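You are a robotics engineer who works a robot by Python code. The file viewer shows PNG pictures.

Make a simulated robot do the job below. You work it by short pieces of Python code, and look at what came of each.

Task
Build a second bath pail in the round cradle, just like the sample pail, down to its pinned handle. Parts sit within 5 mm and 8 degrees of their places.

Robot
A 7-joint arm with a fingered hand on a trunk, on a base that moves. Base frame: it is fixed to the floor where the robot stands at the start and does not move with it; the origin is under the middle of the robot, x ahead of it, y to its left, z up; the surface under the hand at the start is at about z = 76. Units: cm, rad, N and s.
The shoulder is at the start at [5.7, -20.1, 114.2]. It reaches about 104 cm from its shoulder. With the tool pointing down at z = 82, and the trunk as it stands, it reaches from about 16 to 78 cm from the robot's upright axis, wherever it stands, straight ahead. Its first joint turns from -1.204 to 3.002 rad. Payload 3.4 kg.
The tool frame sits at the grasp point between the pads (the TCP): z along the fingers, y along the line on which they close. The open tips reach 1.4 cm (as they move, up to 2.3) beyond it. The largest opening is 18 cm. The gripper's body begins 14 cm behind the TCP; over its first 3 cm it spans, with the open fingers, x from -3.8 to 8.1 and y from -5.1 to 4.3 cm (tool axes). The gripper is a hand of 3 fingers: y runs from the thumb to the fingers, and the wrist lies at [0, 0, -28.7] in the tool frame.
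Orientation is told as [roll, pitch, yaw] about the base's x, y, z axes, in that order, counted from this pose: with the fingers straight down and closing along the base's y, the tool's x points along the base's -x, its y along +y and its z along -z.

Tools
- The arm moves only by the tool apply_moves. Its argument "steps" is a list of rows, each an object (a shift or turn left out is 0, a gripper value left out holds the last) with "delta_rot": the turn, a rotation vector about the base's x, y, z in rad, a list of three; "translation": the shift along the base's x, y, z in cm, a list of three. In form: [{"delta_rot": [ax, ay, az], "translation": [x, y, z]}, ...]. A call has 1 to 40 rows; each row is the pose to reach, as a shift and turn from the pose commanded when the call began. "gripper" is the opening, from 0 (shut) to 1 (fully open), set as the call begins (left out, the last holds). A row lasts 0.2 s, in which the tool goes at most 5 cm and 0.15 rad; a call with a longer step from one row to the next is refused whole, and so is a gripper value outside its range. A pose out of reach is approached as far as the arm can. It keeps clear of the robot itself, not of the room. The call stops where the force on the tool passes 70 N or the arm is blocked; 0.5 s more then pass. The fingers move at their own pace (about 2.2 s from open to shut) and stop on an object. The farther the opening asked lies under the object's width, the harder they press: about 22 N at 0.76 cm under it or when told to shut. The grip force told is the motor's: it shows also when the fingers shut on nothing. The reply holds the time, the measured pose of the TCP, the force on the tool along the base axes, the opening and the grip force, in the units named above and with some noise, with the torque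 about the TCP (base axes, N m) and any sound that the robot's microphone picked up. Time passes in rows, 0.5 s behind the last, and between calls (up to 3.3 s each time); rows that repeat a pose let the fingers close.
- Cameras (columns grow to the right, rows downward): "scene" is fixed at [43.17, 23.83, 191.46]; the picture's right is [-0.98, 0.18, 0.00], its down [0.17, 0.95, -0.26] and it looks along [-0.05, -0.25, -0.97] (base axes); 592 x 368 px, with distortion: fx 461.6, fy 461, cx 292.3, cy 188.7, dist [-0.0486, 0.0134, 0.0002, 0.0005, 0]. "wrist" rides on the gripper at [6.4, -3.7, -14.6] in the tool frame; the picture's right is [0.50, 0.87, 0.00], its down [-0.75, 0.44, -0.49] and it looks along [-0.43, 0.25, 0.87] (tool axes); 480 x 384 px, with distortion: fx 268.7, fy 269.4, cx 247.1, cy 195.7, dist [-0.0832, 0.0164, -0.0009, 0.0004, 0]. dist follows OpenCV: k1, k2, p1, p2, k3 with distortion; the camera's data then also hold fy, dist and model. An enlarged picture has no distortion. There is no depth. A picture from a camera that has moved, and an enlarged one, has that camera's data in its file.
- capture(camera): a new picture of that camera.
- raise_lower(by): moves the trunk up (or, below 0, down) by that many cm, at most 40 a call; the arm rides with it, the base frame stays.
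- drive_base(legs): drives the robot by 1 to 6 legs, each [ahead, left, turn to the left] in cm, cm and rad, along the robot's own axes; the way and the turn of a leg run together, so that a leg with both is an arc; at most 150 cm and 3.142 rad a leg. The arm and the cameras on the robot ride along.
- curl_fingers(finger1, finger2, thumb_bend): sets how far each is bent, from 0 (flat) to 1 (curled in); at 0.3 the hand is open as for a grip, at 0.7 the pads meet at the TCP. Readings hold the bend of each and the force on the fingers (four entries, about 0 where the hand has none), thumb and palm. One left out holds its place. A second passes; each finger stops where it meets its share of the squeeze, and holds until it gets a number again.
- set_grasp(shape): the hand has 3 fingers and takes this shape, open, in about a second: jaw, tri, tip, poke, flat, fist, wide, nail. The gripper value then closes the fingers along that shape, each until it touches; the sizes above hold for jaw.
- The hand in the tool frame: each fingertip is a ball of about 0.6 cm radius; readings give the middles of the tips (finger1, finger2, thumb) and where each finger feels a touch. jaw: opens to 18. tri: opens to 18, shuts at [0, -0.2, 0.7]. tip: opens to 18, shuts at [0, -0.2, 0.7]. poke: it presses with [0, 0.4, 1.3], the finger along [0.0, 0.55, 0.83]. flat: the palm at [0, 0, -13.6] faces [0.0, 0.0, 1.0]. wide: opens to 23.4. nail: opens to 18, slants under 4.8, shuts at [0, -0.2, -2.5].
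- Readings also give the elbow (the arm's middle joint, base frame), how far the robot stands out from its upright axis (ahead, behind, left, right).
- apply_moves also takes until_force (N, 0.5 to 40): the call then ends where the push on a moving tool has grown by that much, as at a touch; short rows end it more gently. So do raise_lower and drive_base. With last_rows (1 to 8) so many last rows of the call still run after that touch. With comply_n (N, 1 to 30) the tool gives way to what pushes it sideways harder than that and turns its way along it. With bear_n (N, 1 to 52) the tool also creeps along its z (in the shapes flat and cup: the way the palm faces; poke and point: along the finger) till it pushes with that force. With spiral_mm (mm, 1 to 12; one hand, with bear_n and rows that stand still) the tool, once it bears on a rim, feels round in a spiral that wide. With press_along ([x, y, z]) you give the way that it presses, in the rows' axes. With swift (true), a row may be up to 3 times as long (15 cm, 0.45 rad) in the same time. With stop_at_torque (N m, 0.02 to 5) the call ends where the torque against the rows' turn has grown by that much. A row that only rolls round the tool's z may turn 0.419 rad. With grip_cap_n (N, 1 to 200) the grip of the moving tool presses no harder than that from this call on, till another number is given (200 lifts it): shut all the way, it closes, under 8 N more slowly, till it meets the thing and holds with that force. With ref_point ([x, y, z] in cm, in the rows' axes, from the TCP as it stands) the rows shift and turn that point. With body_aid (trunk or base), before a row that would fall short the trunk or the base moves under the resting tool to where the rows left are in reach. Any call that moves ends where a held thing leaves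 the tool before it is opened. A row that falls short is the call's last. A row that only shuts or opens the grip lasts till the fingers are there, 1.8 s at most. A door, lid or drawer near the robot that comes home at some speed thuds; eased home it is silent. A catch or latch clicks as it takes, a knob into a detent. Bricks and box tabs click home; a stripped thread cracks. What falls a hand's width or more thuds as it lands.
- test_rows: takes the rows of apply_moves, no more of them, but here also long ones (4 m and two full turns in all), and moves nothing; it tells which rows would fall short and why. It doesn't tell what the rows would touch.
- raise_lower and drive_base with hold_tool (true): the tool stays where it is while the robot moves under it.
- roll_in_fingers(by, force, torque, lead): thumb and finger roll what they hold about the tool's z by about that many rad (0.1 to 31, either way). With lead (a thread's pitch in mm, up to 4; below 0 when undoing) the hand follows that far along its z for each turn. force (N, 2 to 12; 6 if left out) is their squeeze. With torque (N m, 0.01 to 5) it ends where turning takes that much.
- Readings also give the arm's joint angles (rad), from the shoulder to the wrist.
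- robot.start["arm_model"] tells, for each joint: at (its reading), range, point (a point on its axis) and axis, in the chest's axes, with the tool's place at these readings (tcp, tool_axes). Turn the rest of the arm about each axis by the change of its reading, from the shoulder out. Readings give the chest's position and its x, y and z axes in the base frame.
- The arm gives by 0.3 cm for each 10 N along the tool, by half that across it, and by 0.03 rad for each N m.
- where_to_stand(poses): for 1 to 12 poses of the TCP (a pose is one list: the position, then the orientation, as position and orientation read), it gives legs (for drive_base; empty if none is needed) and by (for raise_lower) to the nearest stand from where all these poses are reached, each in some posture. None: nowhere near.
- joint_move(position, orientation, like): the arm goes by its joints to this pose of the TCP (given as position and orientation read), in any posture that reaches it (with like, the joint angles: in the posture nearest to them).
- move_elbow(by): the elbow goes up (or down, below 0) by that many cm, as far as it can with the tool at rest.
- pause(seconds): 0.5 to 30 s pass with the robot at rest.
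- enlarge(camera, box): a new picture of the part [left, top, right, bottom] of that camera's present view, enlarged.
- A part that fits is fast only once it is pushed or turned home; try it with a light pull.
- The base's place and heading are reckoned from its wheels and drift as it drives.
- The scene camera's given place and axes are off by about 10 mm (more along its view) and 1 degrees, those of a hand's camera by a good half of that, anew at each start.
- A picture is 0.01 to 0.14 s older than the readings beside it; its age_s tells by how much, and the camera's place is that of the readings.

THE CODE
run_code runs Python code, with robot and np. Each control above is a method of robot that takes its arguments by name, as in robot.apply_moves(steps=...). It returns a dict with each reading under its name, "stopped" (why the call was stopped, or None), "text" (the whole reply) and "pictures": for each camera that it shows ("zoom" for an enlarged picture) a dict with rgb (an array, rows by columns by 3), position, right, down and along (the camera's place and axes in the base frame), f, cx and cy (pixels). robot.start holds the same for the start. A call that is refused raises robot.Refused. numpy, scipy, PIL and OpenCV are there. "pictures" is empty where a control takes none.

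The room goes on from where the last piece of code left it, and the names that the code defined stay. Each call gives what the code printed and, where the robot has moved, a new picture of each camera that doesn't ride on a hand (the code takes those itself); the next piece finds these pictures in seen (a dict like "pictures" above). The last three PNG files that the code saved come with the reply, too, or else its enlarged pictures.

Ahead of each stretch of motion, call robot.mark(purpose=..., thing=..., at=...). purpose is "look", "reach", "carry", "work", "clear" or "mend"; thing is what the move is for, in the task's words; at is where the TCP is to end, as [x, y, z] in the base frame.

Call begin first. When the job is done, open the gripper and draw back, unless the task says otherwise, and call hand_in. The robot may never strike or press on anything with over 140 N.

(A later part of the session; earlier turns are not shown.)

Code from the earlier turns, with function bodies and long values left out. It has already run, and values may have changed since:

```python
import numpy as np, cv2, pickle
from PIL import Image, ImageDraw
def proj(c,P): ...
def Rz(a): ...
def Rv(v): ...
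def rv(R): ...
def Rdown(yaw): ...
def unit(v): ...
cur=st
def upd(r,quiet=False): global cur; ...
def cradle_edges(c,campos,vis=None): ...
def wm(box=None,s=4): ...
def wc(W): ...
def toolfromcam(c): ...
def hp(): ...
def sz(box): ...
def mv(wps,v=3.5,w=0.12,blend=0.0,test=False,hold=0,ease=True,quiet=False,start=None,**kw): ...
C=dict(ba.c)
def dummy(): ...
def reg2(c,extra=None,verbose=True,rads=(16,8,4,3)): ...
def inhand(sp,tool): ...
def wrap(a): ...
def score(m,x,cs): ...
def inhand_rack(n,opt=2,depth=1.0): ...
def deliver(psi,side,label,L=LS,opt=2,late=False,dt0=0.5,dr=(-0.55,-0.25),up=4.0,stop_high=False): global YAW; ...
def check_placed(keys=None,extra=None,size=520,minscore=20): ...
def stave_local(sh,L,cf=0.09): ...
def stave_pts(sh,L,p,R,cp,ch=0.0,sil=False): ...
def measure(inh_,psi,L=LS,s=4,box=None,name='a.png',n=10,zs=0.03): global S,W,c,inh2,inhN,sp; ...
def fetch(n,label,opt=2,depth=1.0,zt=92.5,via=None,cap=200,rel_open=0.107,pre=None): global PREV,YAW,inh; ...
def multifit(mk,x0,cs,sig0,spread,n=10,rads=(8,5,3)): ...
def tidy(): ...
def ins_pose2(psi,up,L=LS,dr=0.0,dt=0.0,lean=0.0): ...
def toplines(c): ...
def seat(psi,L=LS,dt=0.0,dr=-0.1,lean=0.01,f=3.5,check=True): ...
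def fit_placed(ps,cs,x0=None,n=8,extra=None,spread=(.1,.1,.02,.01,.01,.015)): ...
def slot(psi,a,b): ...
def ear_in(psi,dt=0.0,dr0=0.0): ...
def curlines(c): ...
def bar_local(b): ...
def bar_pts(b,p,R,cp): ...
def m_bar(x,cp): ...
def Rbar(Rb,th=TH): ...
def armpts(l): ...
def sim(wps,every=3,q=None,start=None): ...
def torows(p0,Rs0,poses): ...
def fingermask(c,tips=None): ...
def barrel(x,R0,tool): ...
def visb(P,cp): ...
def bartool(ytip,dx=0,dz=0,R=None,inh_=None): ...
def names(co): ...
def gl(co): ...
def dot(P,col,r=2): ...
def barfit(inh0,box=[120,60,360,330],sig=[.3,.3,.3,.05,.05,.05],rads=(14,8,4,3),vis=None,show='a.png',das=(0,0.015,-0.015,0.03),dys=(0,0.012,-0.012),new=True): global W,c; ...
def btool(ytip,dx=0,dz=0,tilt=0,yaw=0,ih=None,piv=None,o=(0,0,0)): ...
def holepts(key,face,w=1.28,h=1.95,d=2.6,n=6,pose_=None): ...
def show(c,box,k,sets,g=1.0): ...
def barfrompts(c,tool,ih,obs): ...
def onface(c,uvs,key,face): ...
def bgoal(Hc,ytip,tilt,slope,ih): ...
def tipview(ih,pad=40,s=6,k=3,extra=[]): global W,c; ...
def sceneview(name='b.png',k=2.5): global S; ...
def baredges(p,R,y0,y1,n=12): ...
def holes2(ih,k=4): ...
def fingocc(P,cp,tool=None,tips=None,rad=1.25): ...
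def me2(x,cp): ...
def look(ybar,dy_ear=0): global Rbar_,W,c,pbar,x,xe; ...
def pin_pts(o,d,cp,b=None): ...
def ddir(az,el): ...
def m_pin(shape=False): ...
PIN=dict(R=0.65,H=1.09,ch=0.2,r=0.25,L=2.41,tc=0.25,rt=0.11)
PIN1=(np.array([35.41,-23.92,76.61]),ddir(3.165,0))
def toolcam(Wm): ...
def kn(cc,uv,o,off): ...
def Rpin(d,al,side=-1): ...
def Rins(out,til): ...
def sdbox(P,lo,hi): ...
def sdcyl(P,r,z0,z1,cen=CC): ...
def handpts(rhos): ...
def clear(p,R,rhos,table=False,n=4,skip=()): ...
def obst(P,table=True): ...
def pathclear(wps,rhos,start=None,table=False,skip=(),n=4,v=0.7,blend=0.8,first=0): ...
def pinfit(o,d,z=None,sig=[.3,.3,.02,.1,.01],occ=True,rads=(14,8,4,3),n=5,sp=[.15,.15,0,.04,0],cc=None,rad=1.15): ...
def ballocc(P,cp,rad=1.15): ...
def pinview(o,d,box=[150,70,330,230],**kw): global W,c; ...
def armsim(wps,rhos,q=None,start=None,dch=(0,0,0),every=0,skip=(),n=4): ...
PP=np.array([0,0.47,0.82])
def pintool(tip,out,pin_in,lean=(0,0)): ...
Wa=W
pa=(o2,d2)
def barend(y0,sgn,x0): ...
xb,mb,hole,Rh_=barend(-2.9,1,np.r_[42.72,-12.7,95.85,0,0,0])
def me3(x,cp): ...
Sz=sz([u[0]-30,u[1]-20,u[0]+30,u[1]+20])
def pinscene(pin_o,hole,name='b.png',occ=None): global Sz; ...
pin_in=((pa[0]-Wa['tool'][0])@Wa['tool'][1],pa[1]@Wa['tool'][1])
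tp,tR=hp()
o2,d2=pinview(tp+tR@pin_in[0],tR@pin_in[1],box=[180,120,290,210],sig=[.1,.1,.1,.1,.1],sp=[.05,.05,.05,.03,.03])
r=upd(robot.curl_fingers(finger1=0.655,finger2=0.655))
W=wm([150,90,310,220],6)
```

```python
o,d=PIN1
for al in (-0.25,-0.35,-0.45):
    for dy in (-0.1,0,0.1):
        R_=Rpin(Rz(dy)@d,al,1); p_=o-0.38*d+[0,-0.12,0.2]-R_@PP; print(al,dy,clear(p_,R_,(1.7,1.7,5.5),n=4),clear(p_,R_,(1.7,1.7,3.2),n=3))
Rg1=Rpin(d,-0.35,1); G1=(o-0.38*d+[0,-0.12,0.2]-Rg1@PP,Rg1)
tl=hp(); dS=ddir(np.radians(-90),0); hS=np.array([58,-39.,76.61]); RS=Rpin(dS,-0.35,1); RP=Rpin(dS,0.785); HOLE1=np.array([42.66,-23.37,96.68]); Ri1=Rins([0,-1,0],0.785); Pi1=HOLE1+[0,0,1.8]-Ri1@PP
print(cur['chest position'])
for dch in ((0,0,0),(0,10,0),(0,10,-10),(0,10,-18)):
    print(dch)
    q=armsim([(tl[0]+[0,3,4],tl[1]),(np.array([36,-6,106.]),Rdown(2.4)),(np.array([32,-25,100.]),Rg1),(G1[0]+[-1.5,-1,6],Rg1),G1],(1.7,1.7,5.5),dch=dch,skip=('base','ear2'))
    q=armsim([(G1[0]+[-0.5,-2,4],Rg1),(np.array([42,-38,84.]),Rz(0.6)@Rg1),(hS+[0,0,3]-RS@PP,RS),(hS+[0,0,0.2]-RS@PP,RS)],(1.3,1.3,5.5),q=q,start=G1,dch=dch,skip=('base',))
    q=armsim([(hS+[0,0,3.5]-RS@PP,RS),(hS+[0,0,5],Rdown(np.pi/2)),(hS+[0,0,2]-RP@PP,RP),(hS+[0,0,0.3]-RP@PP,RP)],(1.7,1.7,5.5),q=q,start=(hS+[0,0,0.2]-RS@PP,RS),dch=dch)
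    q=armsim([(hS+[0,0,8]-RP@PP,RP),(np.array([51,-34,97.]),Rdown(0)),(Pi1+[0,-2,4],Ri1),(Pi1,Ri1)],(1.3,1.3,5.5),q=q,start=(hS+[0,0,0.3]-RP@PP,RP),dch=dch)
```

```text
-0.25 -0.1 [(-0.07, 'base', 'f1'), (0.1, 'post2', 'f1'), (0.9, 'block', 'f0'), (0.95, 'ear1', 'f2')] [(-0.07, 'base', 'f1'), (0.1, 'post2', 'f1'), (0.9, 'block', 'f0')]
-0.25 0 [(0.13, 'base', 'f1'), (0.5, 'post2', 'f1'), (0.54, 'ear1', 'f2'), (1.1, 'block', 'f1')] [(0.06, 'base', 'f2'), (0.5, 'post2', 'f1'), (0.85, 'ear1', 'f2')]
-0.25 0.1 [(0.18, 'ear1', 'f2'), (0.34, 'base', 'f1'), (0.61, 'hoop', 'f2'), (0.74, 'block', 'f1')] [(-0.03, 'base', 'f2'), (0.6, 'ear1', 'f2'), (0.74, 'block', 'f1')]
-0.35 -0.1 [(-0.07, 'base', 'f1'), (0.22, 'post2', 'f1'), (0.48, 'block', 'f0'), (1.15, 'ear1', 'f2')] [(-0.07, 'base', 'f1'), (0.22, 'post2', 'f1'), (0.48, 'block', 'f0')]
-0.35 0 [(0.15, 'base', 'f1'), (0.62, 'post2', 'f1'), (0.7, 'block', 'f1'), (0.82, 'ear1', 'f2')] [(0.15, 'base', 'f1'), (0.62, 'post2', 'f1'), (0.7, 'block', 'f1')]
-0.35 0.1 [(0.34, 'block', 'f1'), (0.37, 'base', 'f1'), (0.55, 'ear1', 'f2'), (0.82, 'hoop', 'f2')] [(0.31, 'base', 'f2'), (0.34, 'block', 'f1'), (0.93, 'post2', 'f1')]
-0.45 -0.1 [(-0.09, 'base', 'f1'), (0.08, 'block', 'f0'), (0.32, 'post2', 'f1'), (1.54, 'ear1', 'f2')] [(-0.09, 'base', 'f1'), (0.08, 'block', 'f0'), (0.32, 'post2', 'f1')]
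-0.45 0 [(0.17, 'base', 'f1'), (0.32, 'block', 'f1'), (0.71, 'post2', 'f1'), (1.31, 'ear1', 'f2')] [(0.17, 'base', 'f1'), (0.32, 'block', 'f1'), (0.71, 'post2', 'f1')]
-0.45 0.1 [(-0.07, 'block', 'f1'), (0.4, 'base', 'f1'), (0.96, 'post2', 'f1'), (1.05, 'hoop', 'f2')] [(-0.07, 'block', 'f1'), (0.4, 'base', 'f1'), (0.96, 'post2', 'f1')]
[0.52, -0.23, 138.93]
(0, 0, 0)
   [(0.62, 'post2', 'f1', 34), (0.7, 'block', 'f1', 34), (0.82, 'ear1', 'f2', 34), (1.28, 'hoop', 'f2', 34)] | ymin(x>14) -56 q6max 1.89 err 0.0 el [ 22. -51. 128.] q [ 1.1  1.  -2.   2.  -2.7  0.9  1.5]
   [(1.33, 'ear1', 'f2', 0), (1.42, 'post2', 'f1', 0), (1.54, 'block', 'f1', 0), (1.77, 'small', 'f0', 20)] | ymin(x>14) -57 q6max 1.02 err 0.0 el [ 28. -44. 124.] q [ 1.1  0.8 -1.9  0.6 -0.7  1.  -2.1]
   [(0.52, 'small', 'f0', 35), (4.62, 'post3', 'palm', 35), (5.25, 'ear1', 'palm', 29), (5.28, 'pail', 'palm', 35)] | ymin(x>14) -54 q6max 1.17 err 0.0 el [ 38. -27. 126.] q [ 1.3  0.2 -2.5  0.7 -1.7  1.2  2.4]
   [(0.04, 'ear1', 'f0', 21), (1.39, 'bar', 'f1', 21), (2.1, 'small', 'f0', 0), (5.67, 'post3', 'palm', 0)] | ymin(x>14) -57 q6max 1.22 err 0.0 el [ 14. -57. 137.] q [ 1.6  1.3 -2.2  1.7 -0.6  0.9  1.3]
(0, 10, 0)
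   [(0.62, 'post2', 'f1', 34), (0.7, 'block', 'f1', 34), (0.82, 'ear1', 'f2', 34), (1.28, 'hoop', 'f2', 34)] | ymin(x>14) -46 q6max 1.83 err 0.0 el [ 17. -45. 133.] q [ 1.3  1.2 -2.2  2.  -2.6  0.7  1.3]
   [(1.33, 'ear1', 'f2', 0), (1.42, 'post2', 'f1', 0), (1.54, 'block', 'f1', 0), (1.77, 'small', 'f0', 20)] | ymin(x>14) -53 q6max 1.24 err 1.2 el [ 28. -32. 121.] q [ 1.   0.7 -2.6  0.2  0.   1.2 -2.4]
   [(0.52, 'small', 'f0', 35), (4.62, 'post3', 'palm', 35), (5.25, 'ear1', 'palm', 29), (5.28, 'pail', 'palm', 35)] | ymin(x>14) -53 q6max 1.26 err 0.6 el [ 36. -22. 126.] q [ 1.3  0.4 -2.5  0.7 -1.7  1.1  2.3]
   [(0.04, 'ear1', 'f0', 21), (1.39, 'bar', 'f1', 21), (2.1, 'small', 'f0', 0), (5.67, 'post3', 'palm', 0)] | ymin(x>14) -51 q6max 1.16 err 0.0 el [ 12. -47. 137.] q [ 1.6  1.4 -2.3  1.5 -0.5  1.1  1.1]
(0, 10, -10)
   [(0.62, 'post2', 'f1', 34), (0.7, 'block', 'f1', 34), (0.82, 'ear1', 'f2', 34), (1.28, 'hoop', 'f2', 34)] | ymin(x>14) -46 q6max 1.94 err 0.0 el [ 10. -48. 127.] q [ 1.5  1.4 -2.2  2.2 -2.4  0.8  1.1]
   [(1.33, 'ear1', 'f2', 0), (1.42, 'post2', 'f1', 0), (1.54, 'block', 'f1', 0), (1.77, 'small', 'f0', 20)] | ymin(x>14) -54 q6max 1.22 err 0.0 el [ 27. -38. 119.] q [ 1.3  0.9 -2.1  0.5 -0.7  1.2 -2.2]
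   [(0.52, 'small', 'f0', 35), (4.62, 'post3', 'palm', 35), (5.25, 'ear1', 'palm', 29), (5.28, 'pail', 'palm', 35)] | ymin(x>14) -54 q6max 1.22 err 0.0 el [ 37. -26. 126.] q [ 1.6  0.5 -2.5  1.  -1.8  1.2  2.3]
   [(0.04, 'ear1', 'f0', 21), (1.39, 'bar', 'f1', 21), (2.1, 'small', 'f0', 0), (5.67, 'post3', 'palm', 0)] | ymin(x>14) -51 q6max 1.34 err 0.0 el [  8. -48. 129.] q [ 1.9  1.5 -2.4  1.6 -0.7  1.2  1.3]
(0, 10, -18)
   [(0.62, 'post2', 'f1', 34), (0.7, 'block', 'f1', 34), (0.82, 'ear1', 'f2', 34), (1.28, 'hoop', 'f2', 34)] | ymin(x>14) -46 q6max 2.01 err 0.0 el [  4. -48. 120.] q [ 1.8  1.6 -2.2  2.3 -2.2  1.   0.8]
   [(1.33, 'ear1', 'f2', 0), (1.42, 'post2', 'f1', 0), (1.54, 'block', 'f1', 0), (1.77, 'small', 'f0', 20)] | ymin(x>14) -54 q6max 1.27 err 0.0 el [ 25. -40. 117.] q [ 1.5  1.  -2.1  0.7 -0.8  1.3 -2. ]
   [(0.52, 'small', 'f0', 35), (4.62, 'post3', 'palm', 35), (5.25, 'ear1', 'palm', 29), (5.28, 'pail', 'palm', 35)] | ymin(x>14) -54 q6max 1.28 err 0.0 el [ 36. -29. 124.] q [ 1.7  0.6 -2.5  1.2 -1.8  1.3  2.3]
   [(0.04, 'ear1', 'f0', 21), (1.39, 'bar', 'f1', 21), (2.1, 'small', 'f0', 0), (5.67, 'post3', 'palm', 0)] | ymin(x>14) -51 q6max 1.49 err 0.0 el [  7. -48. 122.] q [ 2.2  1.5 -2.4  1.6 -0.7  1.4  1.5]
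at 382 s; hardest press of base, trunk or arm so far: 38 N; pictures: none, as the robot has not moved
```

```python
Rg1=Rpin(Rz(0.05)@d,-0.33,1); G1=(o-0.38*d+[0,-0.12,0.2]-Rg1@PP,Rg1)
hS=np.array([59.5,-24.5,76.61])
tl=hp(); Rm=Rdown(2.3); wps=[(tl[0]+[0,2,2.5],tl[1]),(np.array([40,2,106.]),Rv(0.5*rv(Rm@tl[1].T))@tl[1]),(np.array([33,-4,110.]),Rm)]
armsim(wps,(1.8,1.8,5.5),n=4)
if mv(wps,v=3.2,w=0.14,blend=0.8,test=True):
    robot.mark(purpose='clear',thing='first pin',at=[33,-4,110])
    r=mv(wps,v=3.2,w=0.14,blend=0.8)
    robot.mark(purpose='reach',thing='second pin',at=[float(v) for v in G1[0]])
    r=upd(robot.raise_lower(by=-9)); print(r['chest position'],r['elbow'])
    r=upd(robot.drive_base(legs=[[0,10,0]],hold_tool=True)); print(r['text'])
    sceneview()
```

```text
[(1.92, 'ear2', 'f1', 0), (3.13, 'bar', 'f1', 0), (9.26, 'pail', 'f2', 0), (10.69, 'hoop', 'f2', 0)] | ymin(x>14) -39 q6max 1.87 err 0.0 el [ 35. -39. 143.] q [ 1.7  0.6 -1.7  2.2 -1.5  1.5  0.8]
10 every row is in reach
t=384.9 p [33.18, -4.09, 109.95] o [0.001, 0.005, 2.306] F [0.1, -0.1, 0.0] M [-0.01, -0.01, 0.01] w 5.18 ff [0.0, 0.0, 0.1, 0.1, 0.0, 0.0]  
    hardest press of base, trunk or arm so far 38 N
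    stops so far 1
t=386.7 p [33.21, -4.14, 101.07] o [0.002, 0.005, 2.308] F [-0.5, 0.5, 0.0] M [0.0, -0.01, 0.0] w 5.18 ff [0.1, 0.1, 0.1, 0.0, 0.0, 0.0]  
    hardest press of base, trunk or arm so far 38 N
    stops so far 1
[0.8, -0.48, 129.9] [36.09, -38.93, 126.79]
t=389.5 p [33.07, -4.03, 101.03] o [0.002, 0.005, 2.308] F [0.6, 0.8, 0.1] M [0.05, 0.0, 0.02] w 5.18 ff [0.1, 0.0, 0.0, 0.1, 0.0, 0.0]  
    hardest press of base, trunk or arm so far 38 N
    stops so far 1
clock: 389.5
position: [33.07, -4.03, 101.03]
orientation: [0.002, 0.005, 2.308]
wrist_force: [0.6, 0.8, 0.1]
moment: [0.05, 0.0, 0.02]
grip_width: 5.18
finger_force: 0.0
shape: fingers
bend: [0.65, 0.65, 0.48]
finger forces: [0.1, 0.0, 0.0, 0.1, 0.0, 0.0]
fingertips: [[1.57, 0.93, 0.69], [-1.52, 0.85, 0.69], [-0.01, -5.53, 0.79]]
joint angles: [1.449, 0.916, -1.415, 2.267, -1.607, 1.669, 0.609]
elbow: [28.27, -38.74, 126.75]
trunk travel left (down, up): [-40.5, 13.8]
robot x, y, heading: [0.04, 9.75, 0.0]
stands out: [44.1, 25.6, 25.4, 56.4]
chest position: [0.59, 9.39, 129.95]
chest axes: [[0.9999, 0.0027, -0.0159], [-0.0026, 1.0, 0.0039], [0.0159, -0.0039, 0.9999]]
hardest press of base, trunk or arm so far: 38 N
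stops so far: 1
reg n 134 med 0.65 shift [ 0.006 -0.045  0.007] [ 0.001 -0.    -0.   ]
at 390 s; hardest press of base, trunk or arm so far: 38 N; pictures: scene, b.png, z.png
```

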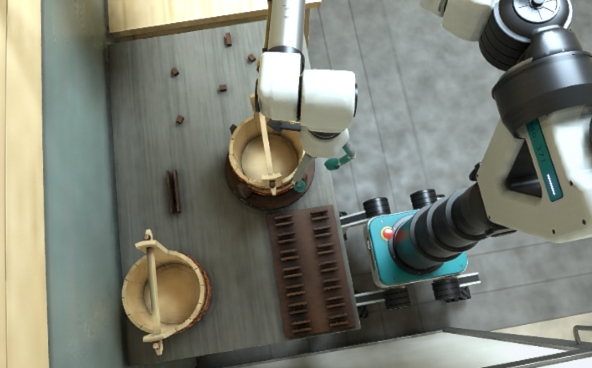

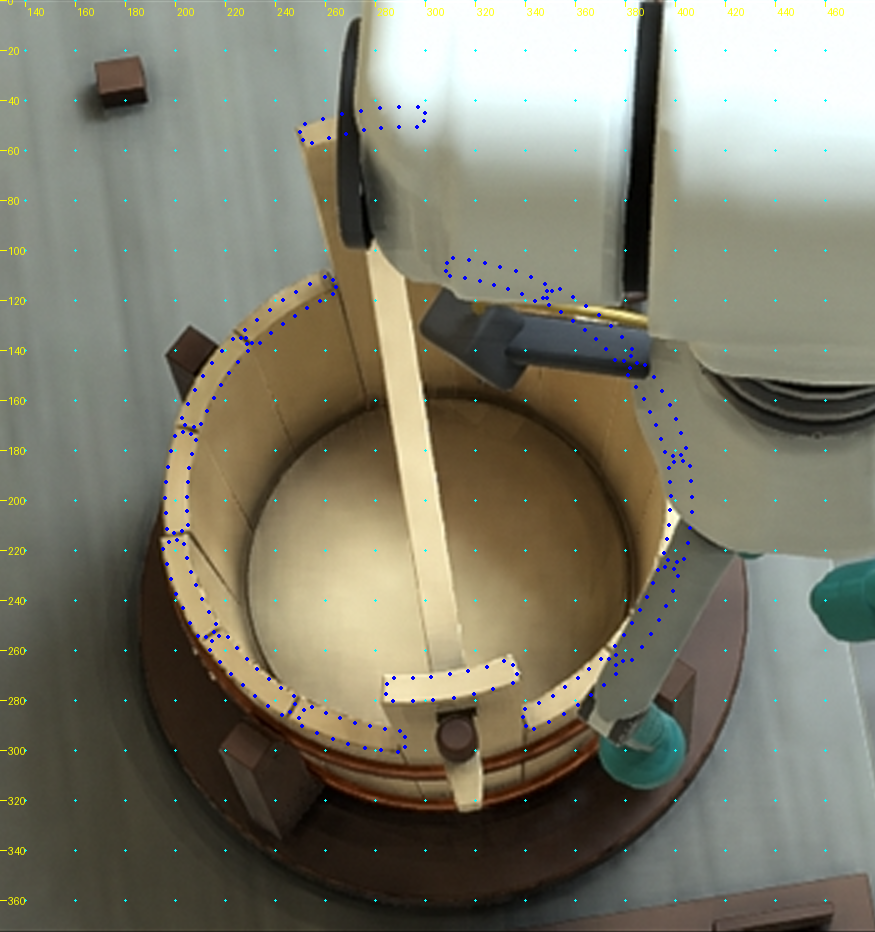

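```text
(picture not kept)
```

```python
W=wm(None,3); W['tool']=toolfromcam(W); c=wc(W); cr=reg2(dict(c),rads=(24,16,8,4,3)); off=np.array(cr['dpos']); print('dpos',off, np.array(cr['position'])-np.array(c['position']))
Hv=(G1[0]+[-1.3,-1.0,3.6],Rg1); tl=W['tool']
wps=[(np.array([30,-20,99.]),Rv(0.8*rv(Rg1@tl[1].T))@tl[1]),(np.array([30,-26.5,90.]),Rg1),Hv]
armsim(wps,(1.8,1.8,5.5),n=6); mv(wps,v=3.2,w=0.14,blend=0.8,test=True); print(pathclear([(G1[0]+[-0.3,-0.2,1.0],Rg1),G1],(1.8,1.8,5.5),start=Hv,n=5))
Pc=cradle_edges(C,cr['position'])[0]
show(cr,[300,0,1300,900],1,[(Pc,'red')]).save('a.png'); dummy()
```

```text
reg n 45 med 0.25 shift [ 0.052  0.098 -0.031] [ 0. -0.  0.]
dpos [ 0.052  0.098 -0.031] [ 0.052  0.098 -0.031]
   [(1.24, 'ear1', 'f2', 18), (1.95, 'hoop', 'f2', 18), (2.02, 'block', 'f1', 18), (2.4, 'post2', 'f1', 18), (2.46, 'pail', 'f2', 18), (3.41, 'base', 'f1', 18)] | ymin(x>14) -46 q6max 1.63 err 0.0 el [  6. -49. 128.] q [ 1.2  1.5 -1.8  2.2 -2.2  0.8  0.8]
13 every row is in reach
[(0.23, 'base', 'f1', 5, [36.0, -24.0, 77.7]), (0.52, 'ear1', 'f2', 4, [35.8, -24.1, 78.4]), (0.55, 'block', 'f1', 5, [36.0, -24.0, 77.7]), (0.77, 'post2', 'f1', 5, [36.0, -24.0, 77.7]), (1.02, 'hoop', 'f2', 5, [36.0, -24.0, 77.7])]
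at 390 s; hardest press of base, trunk or arm so far: 38 N; pictures: scene, a.png, z.png
```

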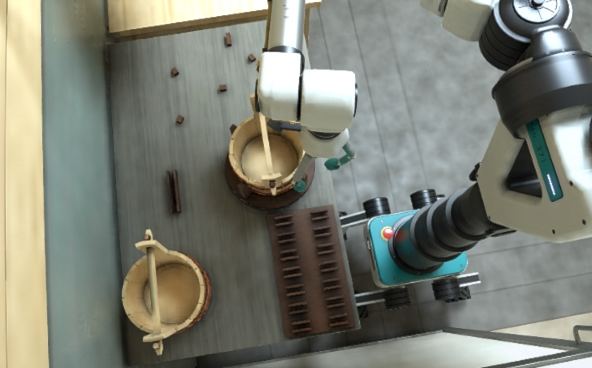

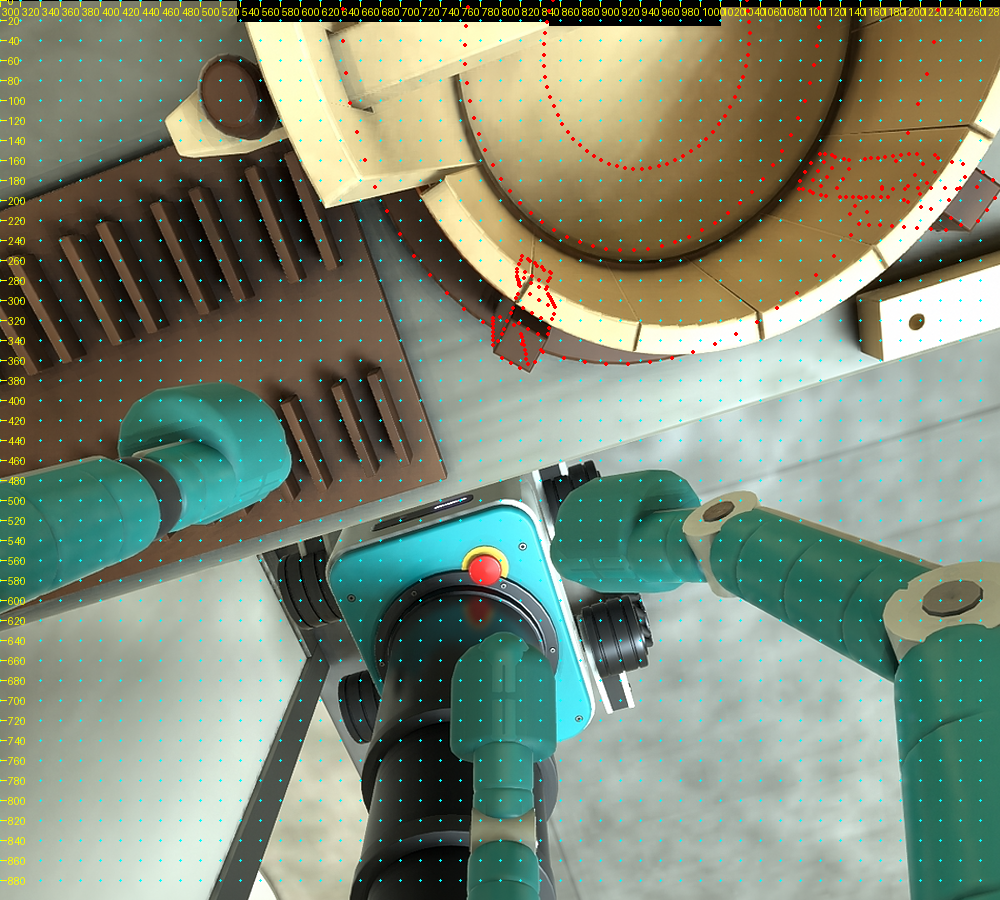

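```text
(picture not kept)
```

```python
r=mv(wps,v=3.2,w=0.14,blend=0.8,hold=2); print(r['elbow'],r['stands out'])
o1,d1=pinview(*PIN1,box=[130,60,350,250],sig=[.3,.3,.05,.1,.01]); print(W['tool'][0]-Hv[0])
```

```text
t=393.3 p [34.71, -25.06, 81.43] o [-0.329, -0.002, 1.644] F [-0.07, -0.04, -0.53] M [-0.02, -0.03, -0.01] w 5.18 ff [0.0, 0.0, 0.0, 0.1, 0.1, 0.0]  
    hardest press of base, trunk or arm so far 38 N
    stops so far 1
[5.87, -48.48, 127.7] [40.9, 25.7, 25.4, 66.5]
  scores [27, 27, 27, 27, 26, 26]
pin [ 35.33 -24.    76.57] [-1.    -0.006 -0.01 ] in tool [-0.83  0.76  4.86] [-0.065  0.947 -0.316]
   ball: along 1.32 off [-0.02 -2.5   3.89] 4.63
   ball: along 1.45 off [-0.04  0.59  3.92] 3.97
[-0.142  0.121  0.072]
at 393 s; hardest press of base, trunk or arm so far: 38 N; pictures: scene, a.png, z.png
```

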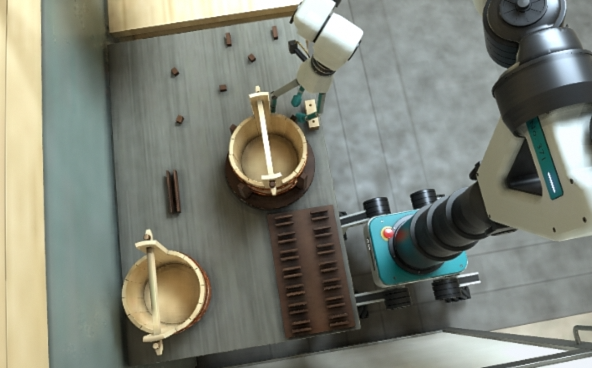

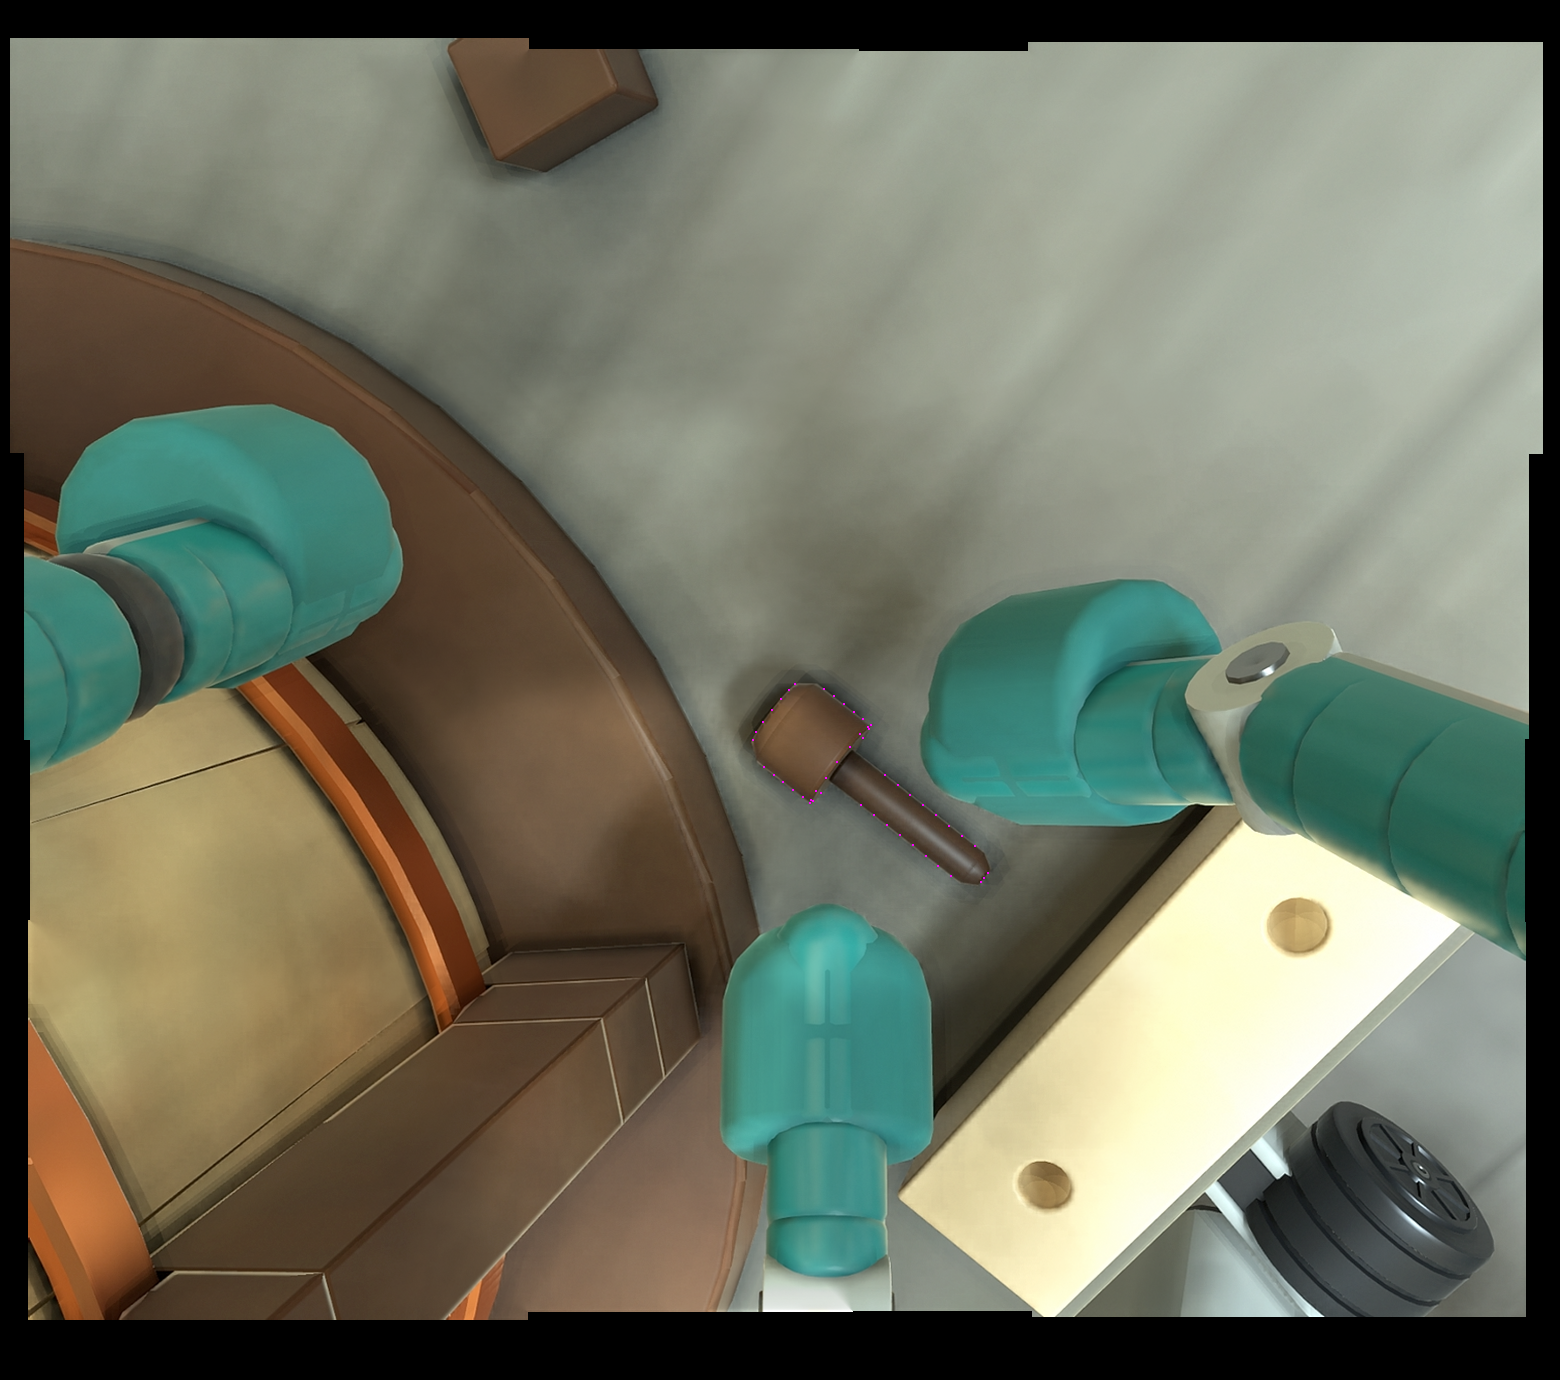

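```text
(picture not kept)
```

```python
d1=unit(d1*[1,1,0]); tl=W['tool']; G1=(o1-0.40*d1+[0,-0.1,0.36]-tl[1]@PP,tl[1])
r=mv([(G1[0]+[-0.25,-0.1,1.1],tl[1]),G1],v=0.8,blend=0.4,start=tl,until_force=2.5,hold=1)
o1,d1=pinview(o1,d1,sig=[.3,.3,.05,.1,.01]); print(W['tool'][0]-G1[0])
```

```text
t=395.4 p [36.22, -24.15, 77.91] o [-0.327, 0.0, 1.644] F [0.1, -0.9, -0.1] M [0.01, -0.01, 0.0] w 5.18 ff [0.0, 0.0, 0.0, 0.0, 0.0, 0.0]  
    hardest press of base, trunk or arm so far 38 N
    stops so far 1
  scores [31, 30, 30, 30, 30, 30]
pin [ 35.29 -23.93  76.6 ] [-1.    -0.014 -0.007] in tool [-0.11  1.07  0.98] [-0.056  0.946 -0.318]
   ball: along -0.13 off [ 0.02 -1.68  0.31] 1.71
   ball: along -0.04 off [-0.02  1.41  0.34] 1.45
[0.084 0.092 0.012]
at 395 s; hardest press of base, trunk or arm so far: 38 N; pictures: scene, a.png, z.png
```

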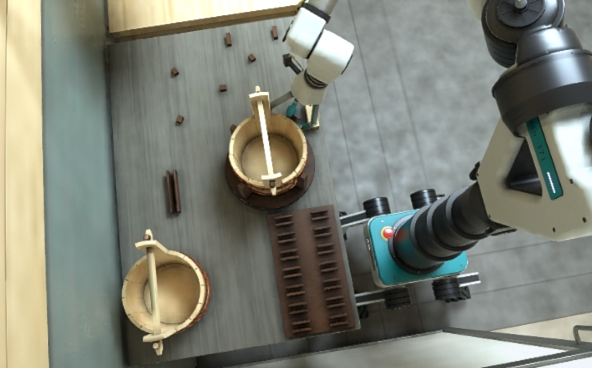

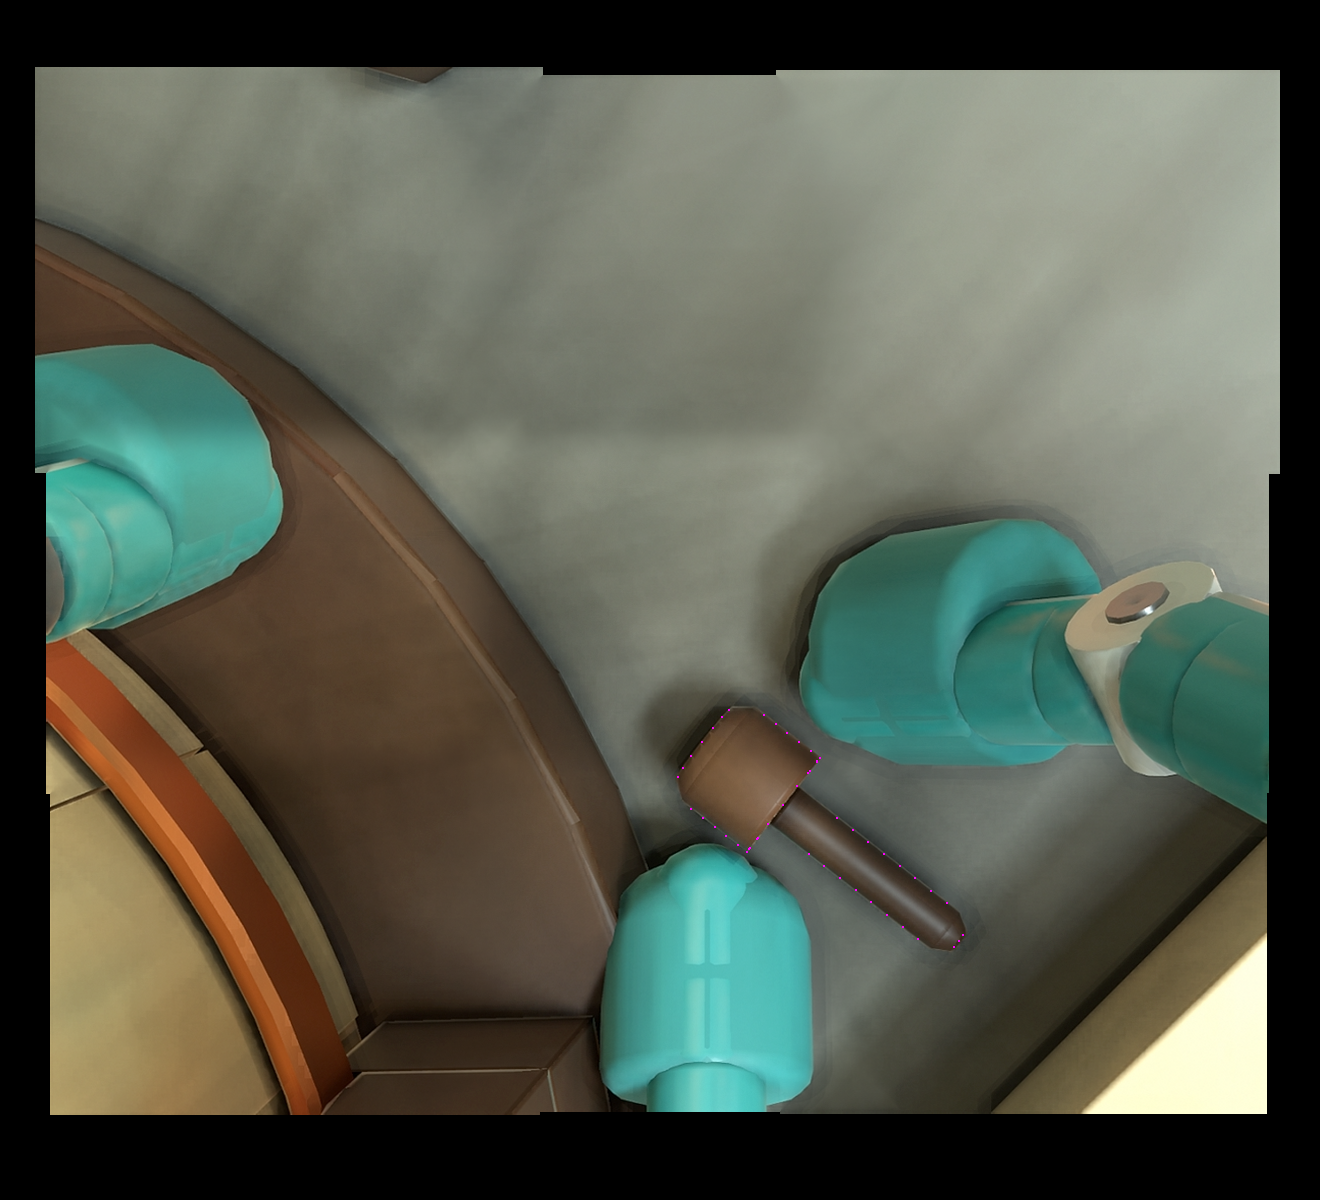

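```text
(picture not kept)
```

```python
r=upd(robot.curl_fingers(finger1=0.71,finger2=0.71)); print(r['fingertips'])
o1,d1=pinview(o1+[0,-0.1,0],d1,sig=[.2,.2,.05,.15,.05]); tp,tR=W['tool']; pin_in=((o1-tp)@tR,d1@tR)
dS=ddir(np.radians(-90),0); RS=Rz(np.radians(-90)-np.arctan2(d1[1],d1[0]))@tR; RP=Rpin(dS,0.785)
Tset=(np.r_[(hS-RS@PP)[:2],tp[2]],RS); rot=np.array([0,0,rv(RS@tR.T)[2]]); print(rot)
wps=[(tp+[-0.4,-1.0,2.5],tR),(np.array([38,-34,84.]),Rv(0.15*rot)@tR),(np.array([50,-35,84.]),Rv(0.6*rot)@tR),(np.array([59,-27,82.5]),RS),(Tset[0]+[0,0,2.5],RS),(Tset[0]+[0,0,0.6],RS)]
armsim(wps,(1.3,1.3,5.5),n=6); mv(wps,v=3,w=0.14,blend=0.8,test=True)
```

```text
t=396.6 p [36.24, -24.11, 77.94] o [-0.329, -0.002, 1.644] F [-0.03, 0.23, -0.03] M [0.01, -0.03, 0.0] w 4.59 ff [4.2, 4.7, 0.0, 0.1, 0.0, 0.0]  
    touch [[0.88, 0.49, 0.89], [-0.24, 0.37, 0.8], None]
    hardest press of base, trunk or arm so far 38 N
    stops so far 1
[[1.28, 0.44, 0.81], [-0.57, 0.28, 0.69], [-0.01, -5.53, 0.79]]
  scores [15, 11, 11, 10, 10, 10]
pin [ 35.52 -24.2   76.54] [-0.993  0.013 -0.114] in tool [0.21 0.92 1.13] [-0.083  0.973 -0.214]
   ball: along -0.49 off [-0.06 -1.03  0.4 ] 1.11
   ball: along -0.47 off [-0.05  0.82  0.57] 1.0
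[0.    0.    1.584]
   [(0.93, 'ear1', 'f2', 0), (1.5, 'post2', 'f1', 0), (1.58, 'block', 'f1', 0), (1.64, 'hoop', 'f2', 0), (1.74, 'base', 'f1', 0), (2.11, 'small', 'f0', 22)] | ymin(x>14) -50 q6max 1.21 err 0.0 el [ 27. -38. 119.] q [ 1.2  0.9 -1.6  0.9 -1.2  1.2 -1.8]
17 every row is in reach
at 397 s; hardest press of base, trunk or arm so far: 38 N; pictures: scene, a.png, z.png
```

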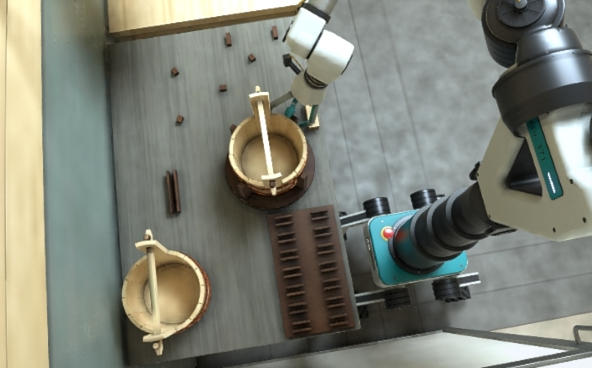

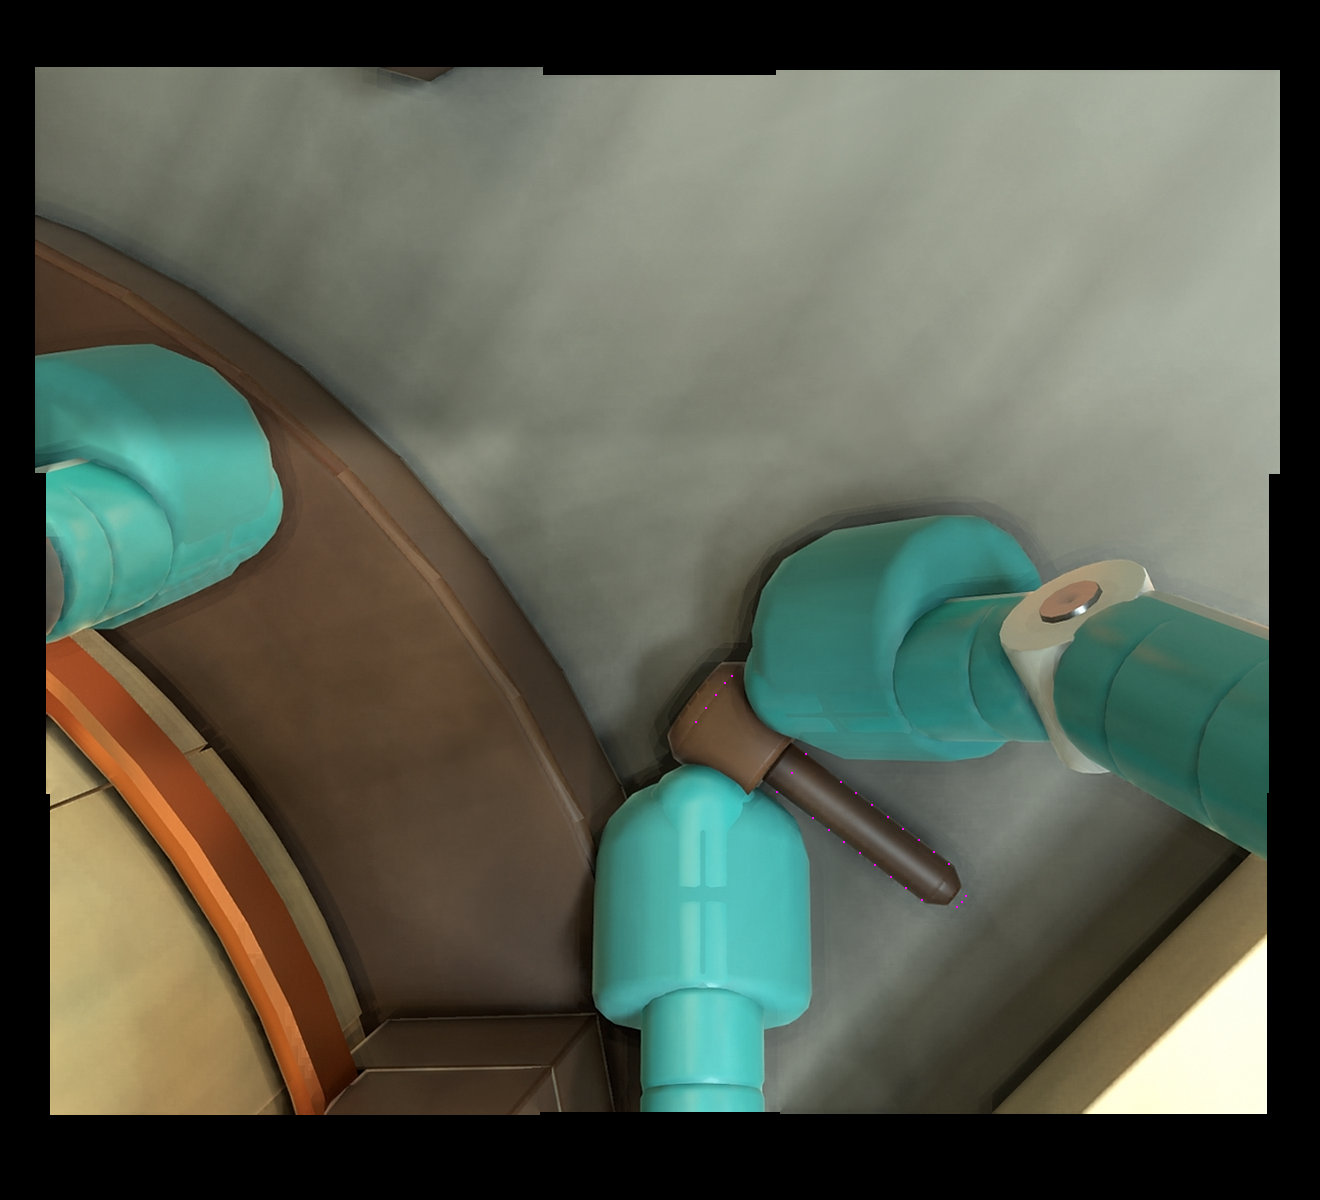

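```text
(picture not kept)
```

```python
robot.mark(purpose='mend',thing='second pin, pinched too high',at=[36.2,-24.3,77.7])
r=upd(robot.curl_fingers(finger1=0.672,finger2=0.672)); print(r['fingertips'])
o1,d1=pinview(np.r_[o1[:2],76.6]+[0.1,0,0],unit(d1*[1,1,0]),sig=[.2,.2,.05,.1,.01])
```

```text
t=398.0 p [36.23, -24.14, 77.91] o [-0.329, 0.0, 1.644] F [-0.09, 0.08, 0.22] M [0.0, -0.02, 0.01] w 4.86 ff [1.0, 0.9, 0.1, 0.1, 0.0, 0.1]  
    touch [[0.87, 0.7, 0.81], [-0.42, 0.49, 0.83], None]
    hardest press of base, trunk or arm so far 38 N
    stops so far 1
[[1.27, 0.74, 0.78], [-0.75, 0.47, 0.6], [-0.01, -5.53, 0.79]]
  scores [20, 20, 19, 19, 19, 19]
pin [ 35.54 -24.24  76.7 ] [-1.     0.    -0.001] in tool [0.22 0.84 0.96] [-0.07   0.944 -0.323]
   ball: along -0.11 off [-0.   -1.04  0.2 ] 1.06
   ball: along -0.16 off [-0.    0.99  0.46] 1.09
at 398 s; hardest press of base, trunk or arm so far: 38 N; pictures: scene, a.png, z.png
```

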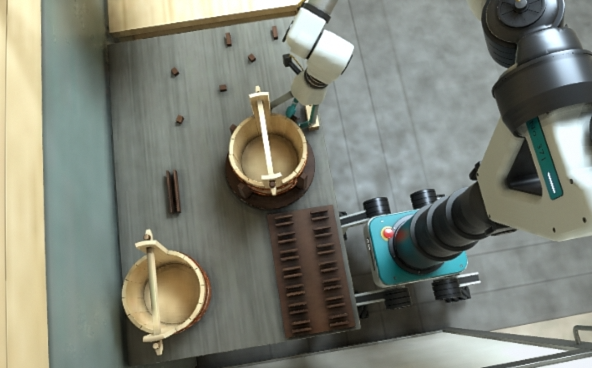

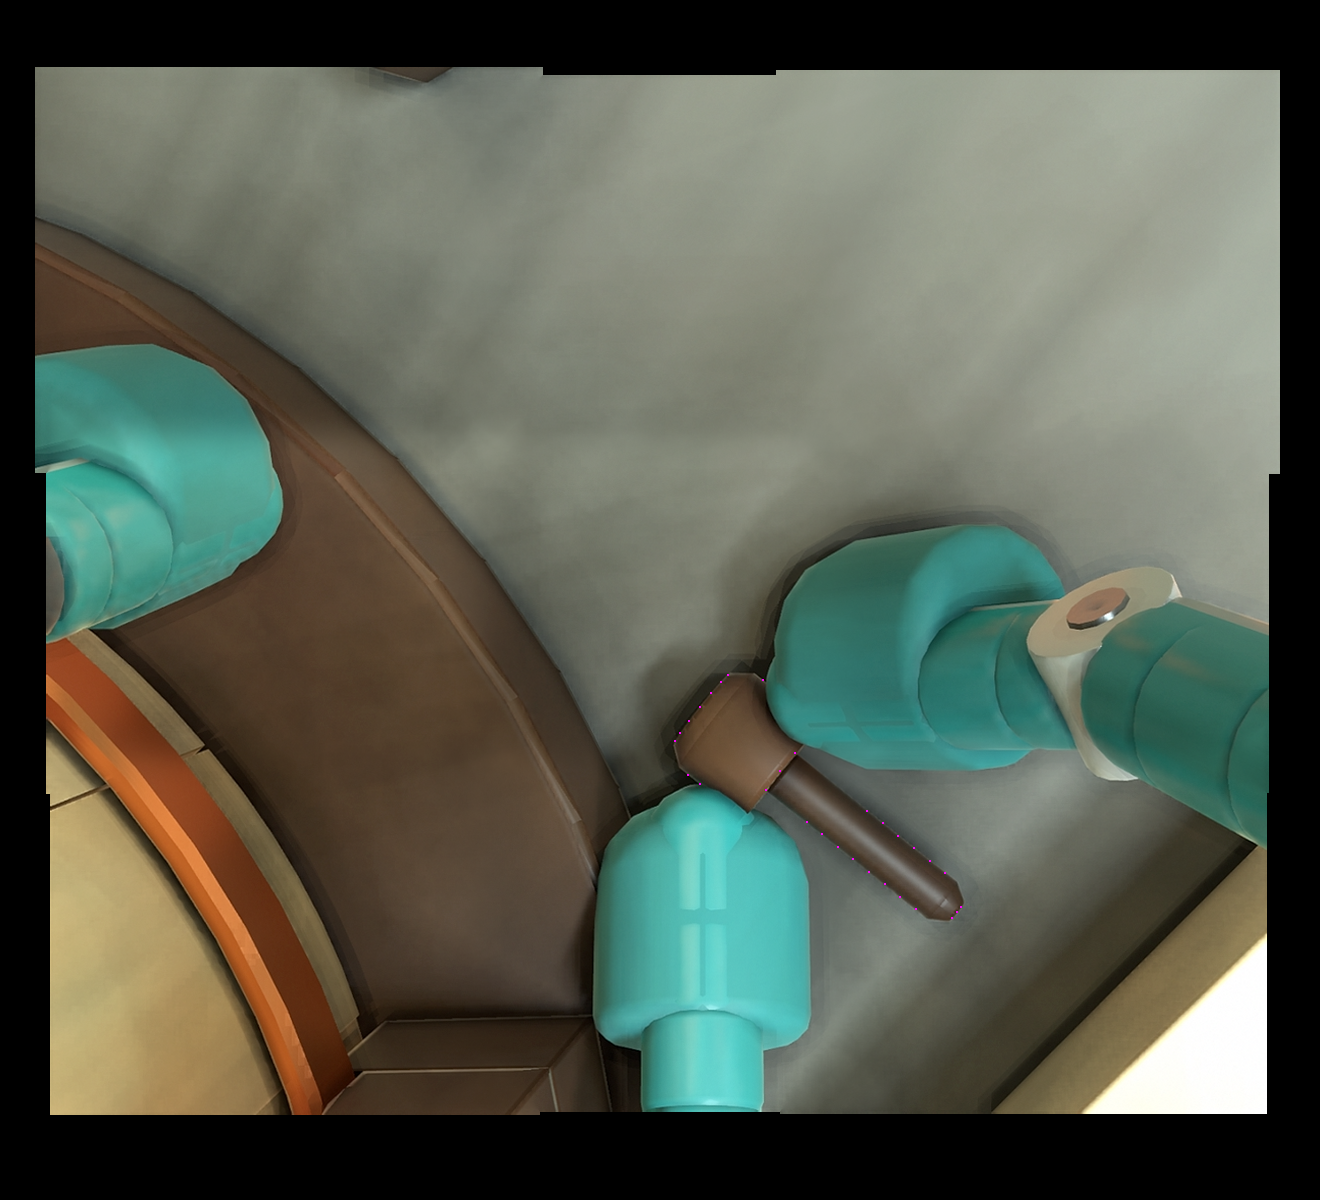

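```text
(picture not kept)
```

```python
r=upd(robot.apply_moves(steps=[{'translation':[0.08*k,-0.05*k,-0.27*k]} for k in (0.6,1)],until_force=5))
r=upd(robot.curl_fingers(finger1=0.70,finger2=0.70)); print(r['fingertips'])
o1,d1=pinview(o1+[0.1,0,-0.05],d1,sig=[.2,.2,.05,.1,.03])
```

```text
t=398.9 p [36.31, -24.2, 77.74] o [-0.327, -0.002, 1.644] F [-0.3, -0.3, 1.9] M [0.02, 0.04, 0.0] w 4.71 ff [2.1, 2.1, 0.0, 0.1, 0.1, 0.0]  
    touch [[0.48, 0.66, 0.84], [-0.79, 0.72, 0.92], None]
    hardest press of base, trunk or arm so far 38 N
    stops so far 1
t=400.3 p [36.28, -24.12, 77.72] o [-0.329, -0.002, 1.644] F [-0.78, 0.33, 5.1] M [0.03, 0.02, 0.03] w 4.4 ff [4.7, 10.0, 0.1, 0.1, 0.0, 0.0]  
    touch [[0.33, 0.35, 0.95], [-0.87, 0.74, 1.3], None]
    hardest press of base, trunk or arm so far 38 N
    stops so far 1
[[0.73, 0.31, 0.82], [-1.18, 0.54, 0.96], [-0.01, -5.53, 0.79]]
  scores [14, 14, 14, 14, 14, 14]
pin [ 35.7  -24.12  76.71] [-0.998 -0.056  0.04 ] in tool [0.01 0.77 1.06] [-0.016  0.931 -0.364]
   ball: along -0.35 off [ 0.06 -0.71  0.39] 0.81
   ball: along -0.16 off [-0.06  1.2   0.18] 1.21
at 401 s; hardest press of base, trunk or arm so far: 38 N; pictures: scene, a.png, z.png
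```

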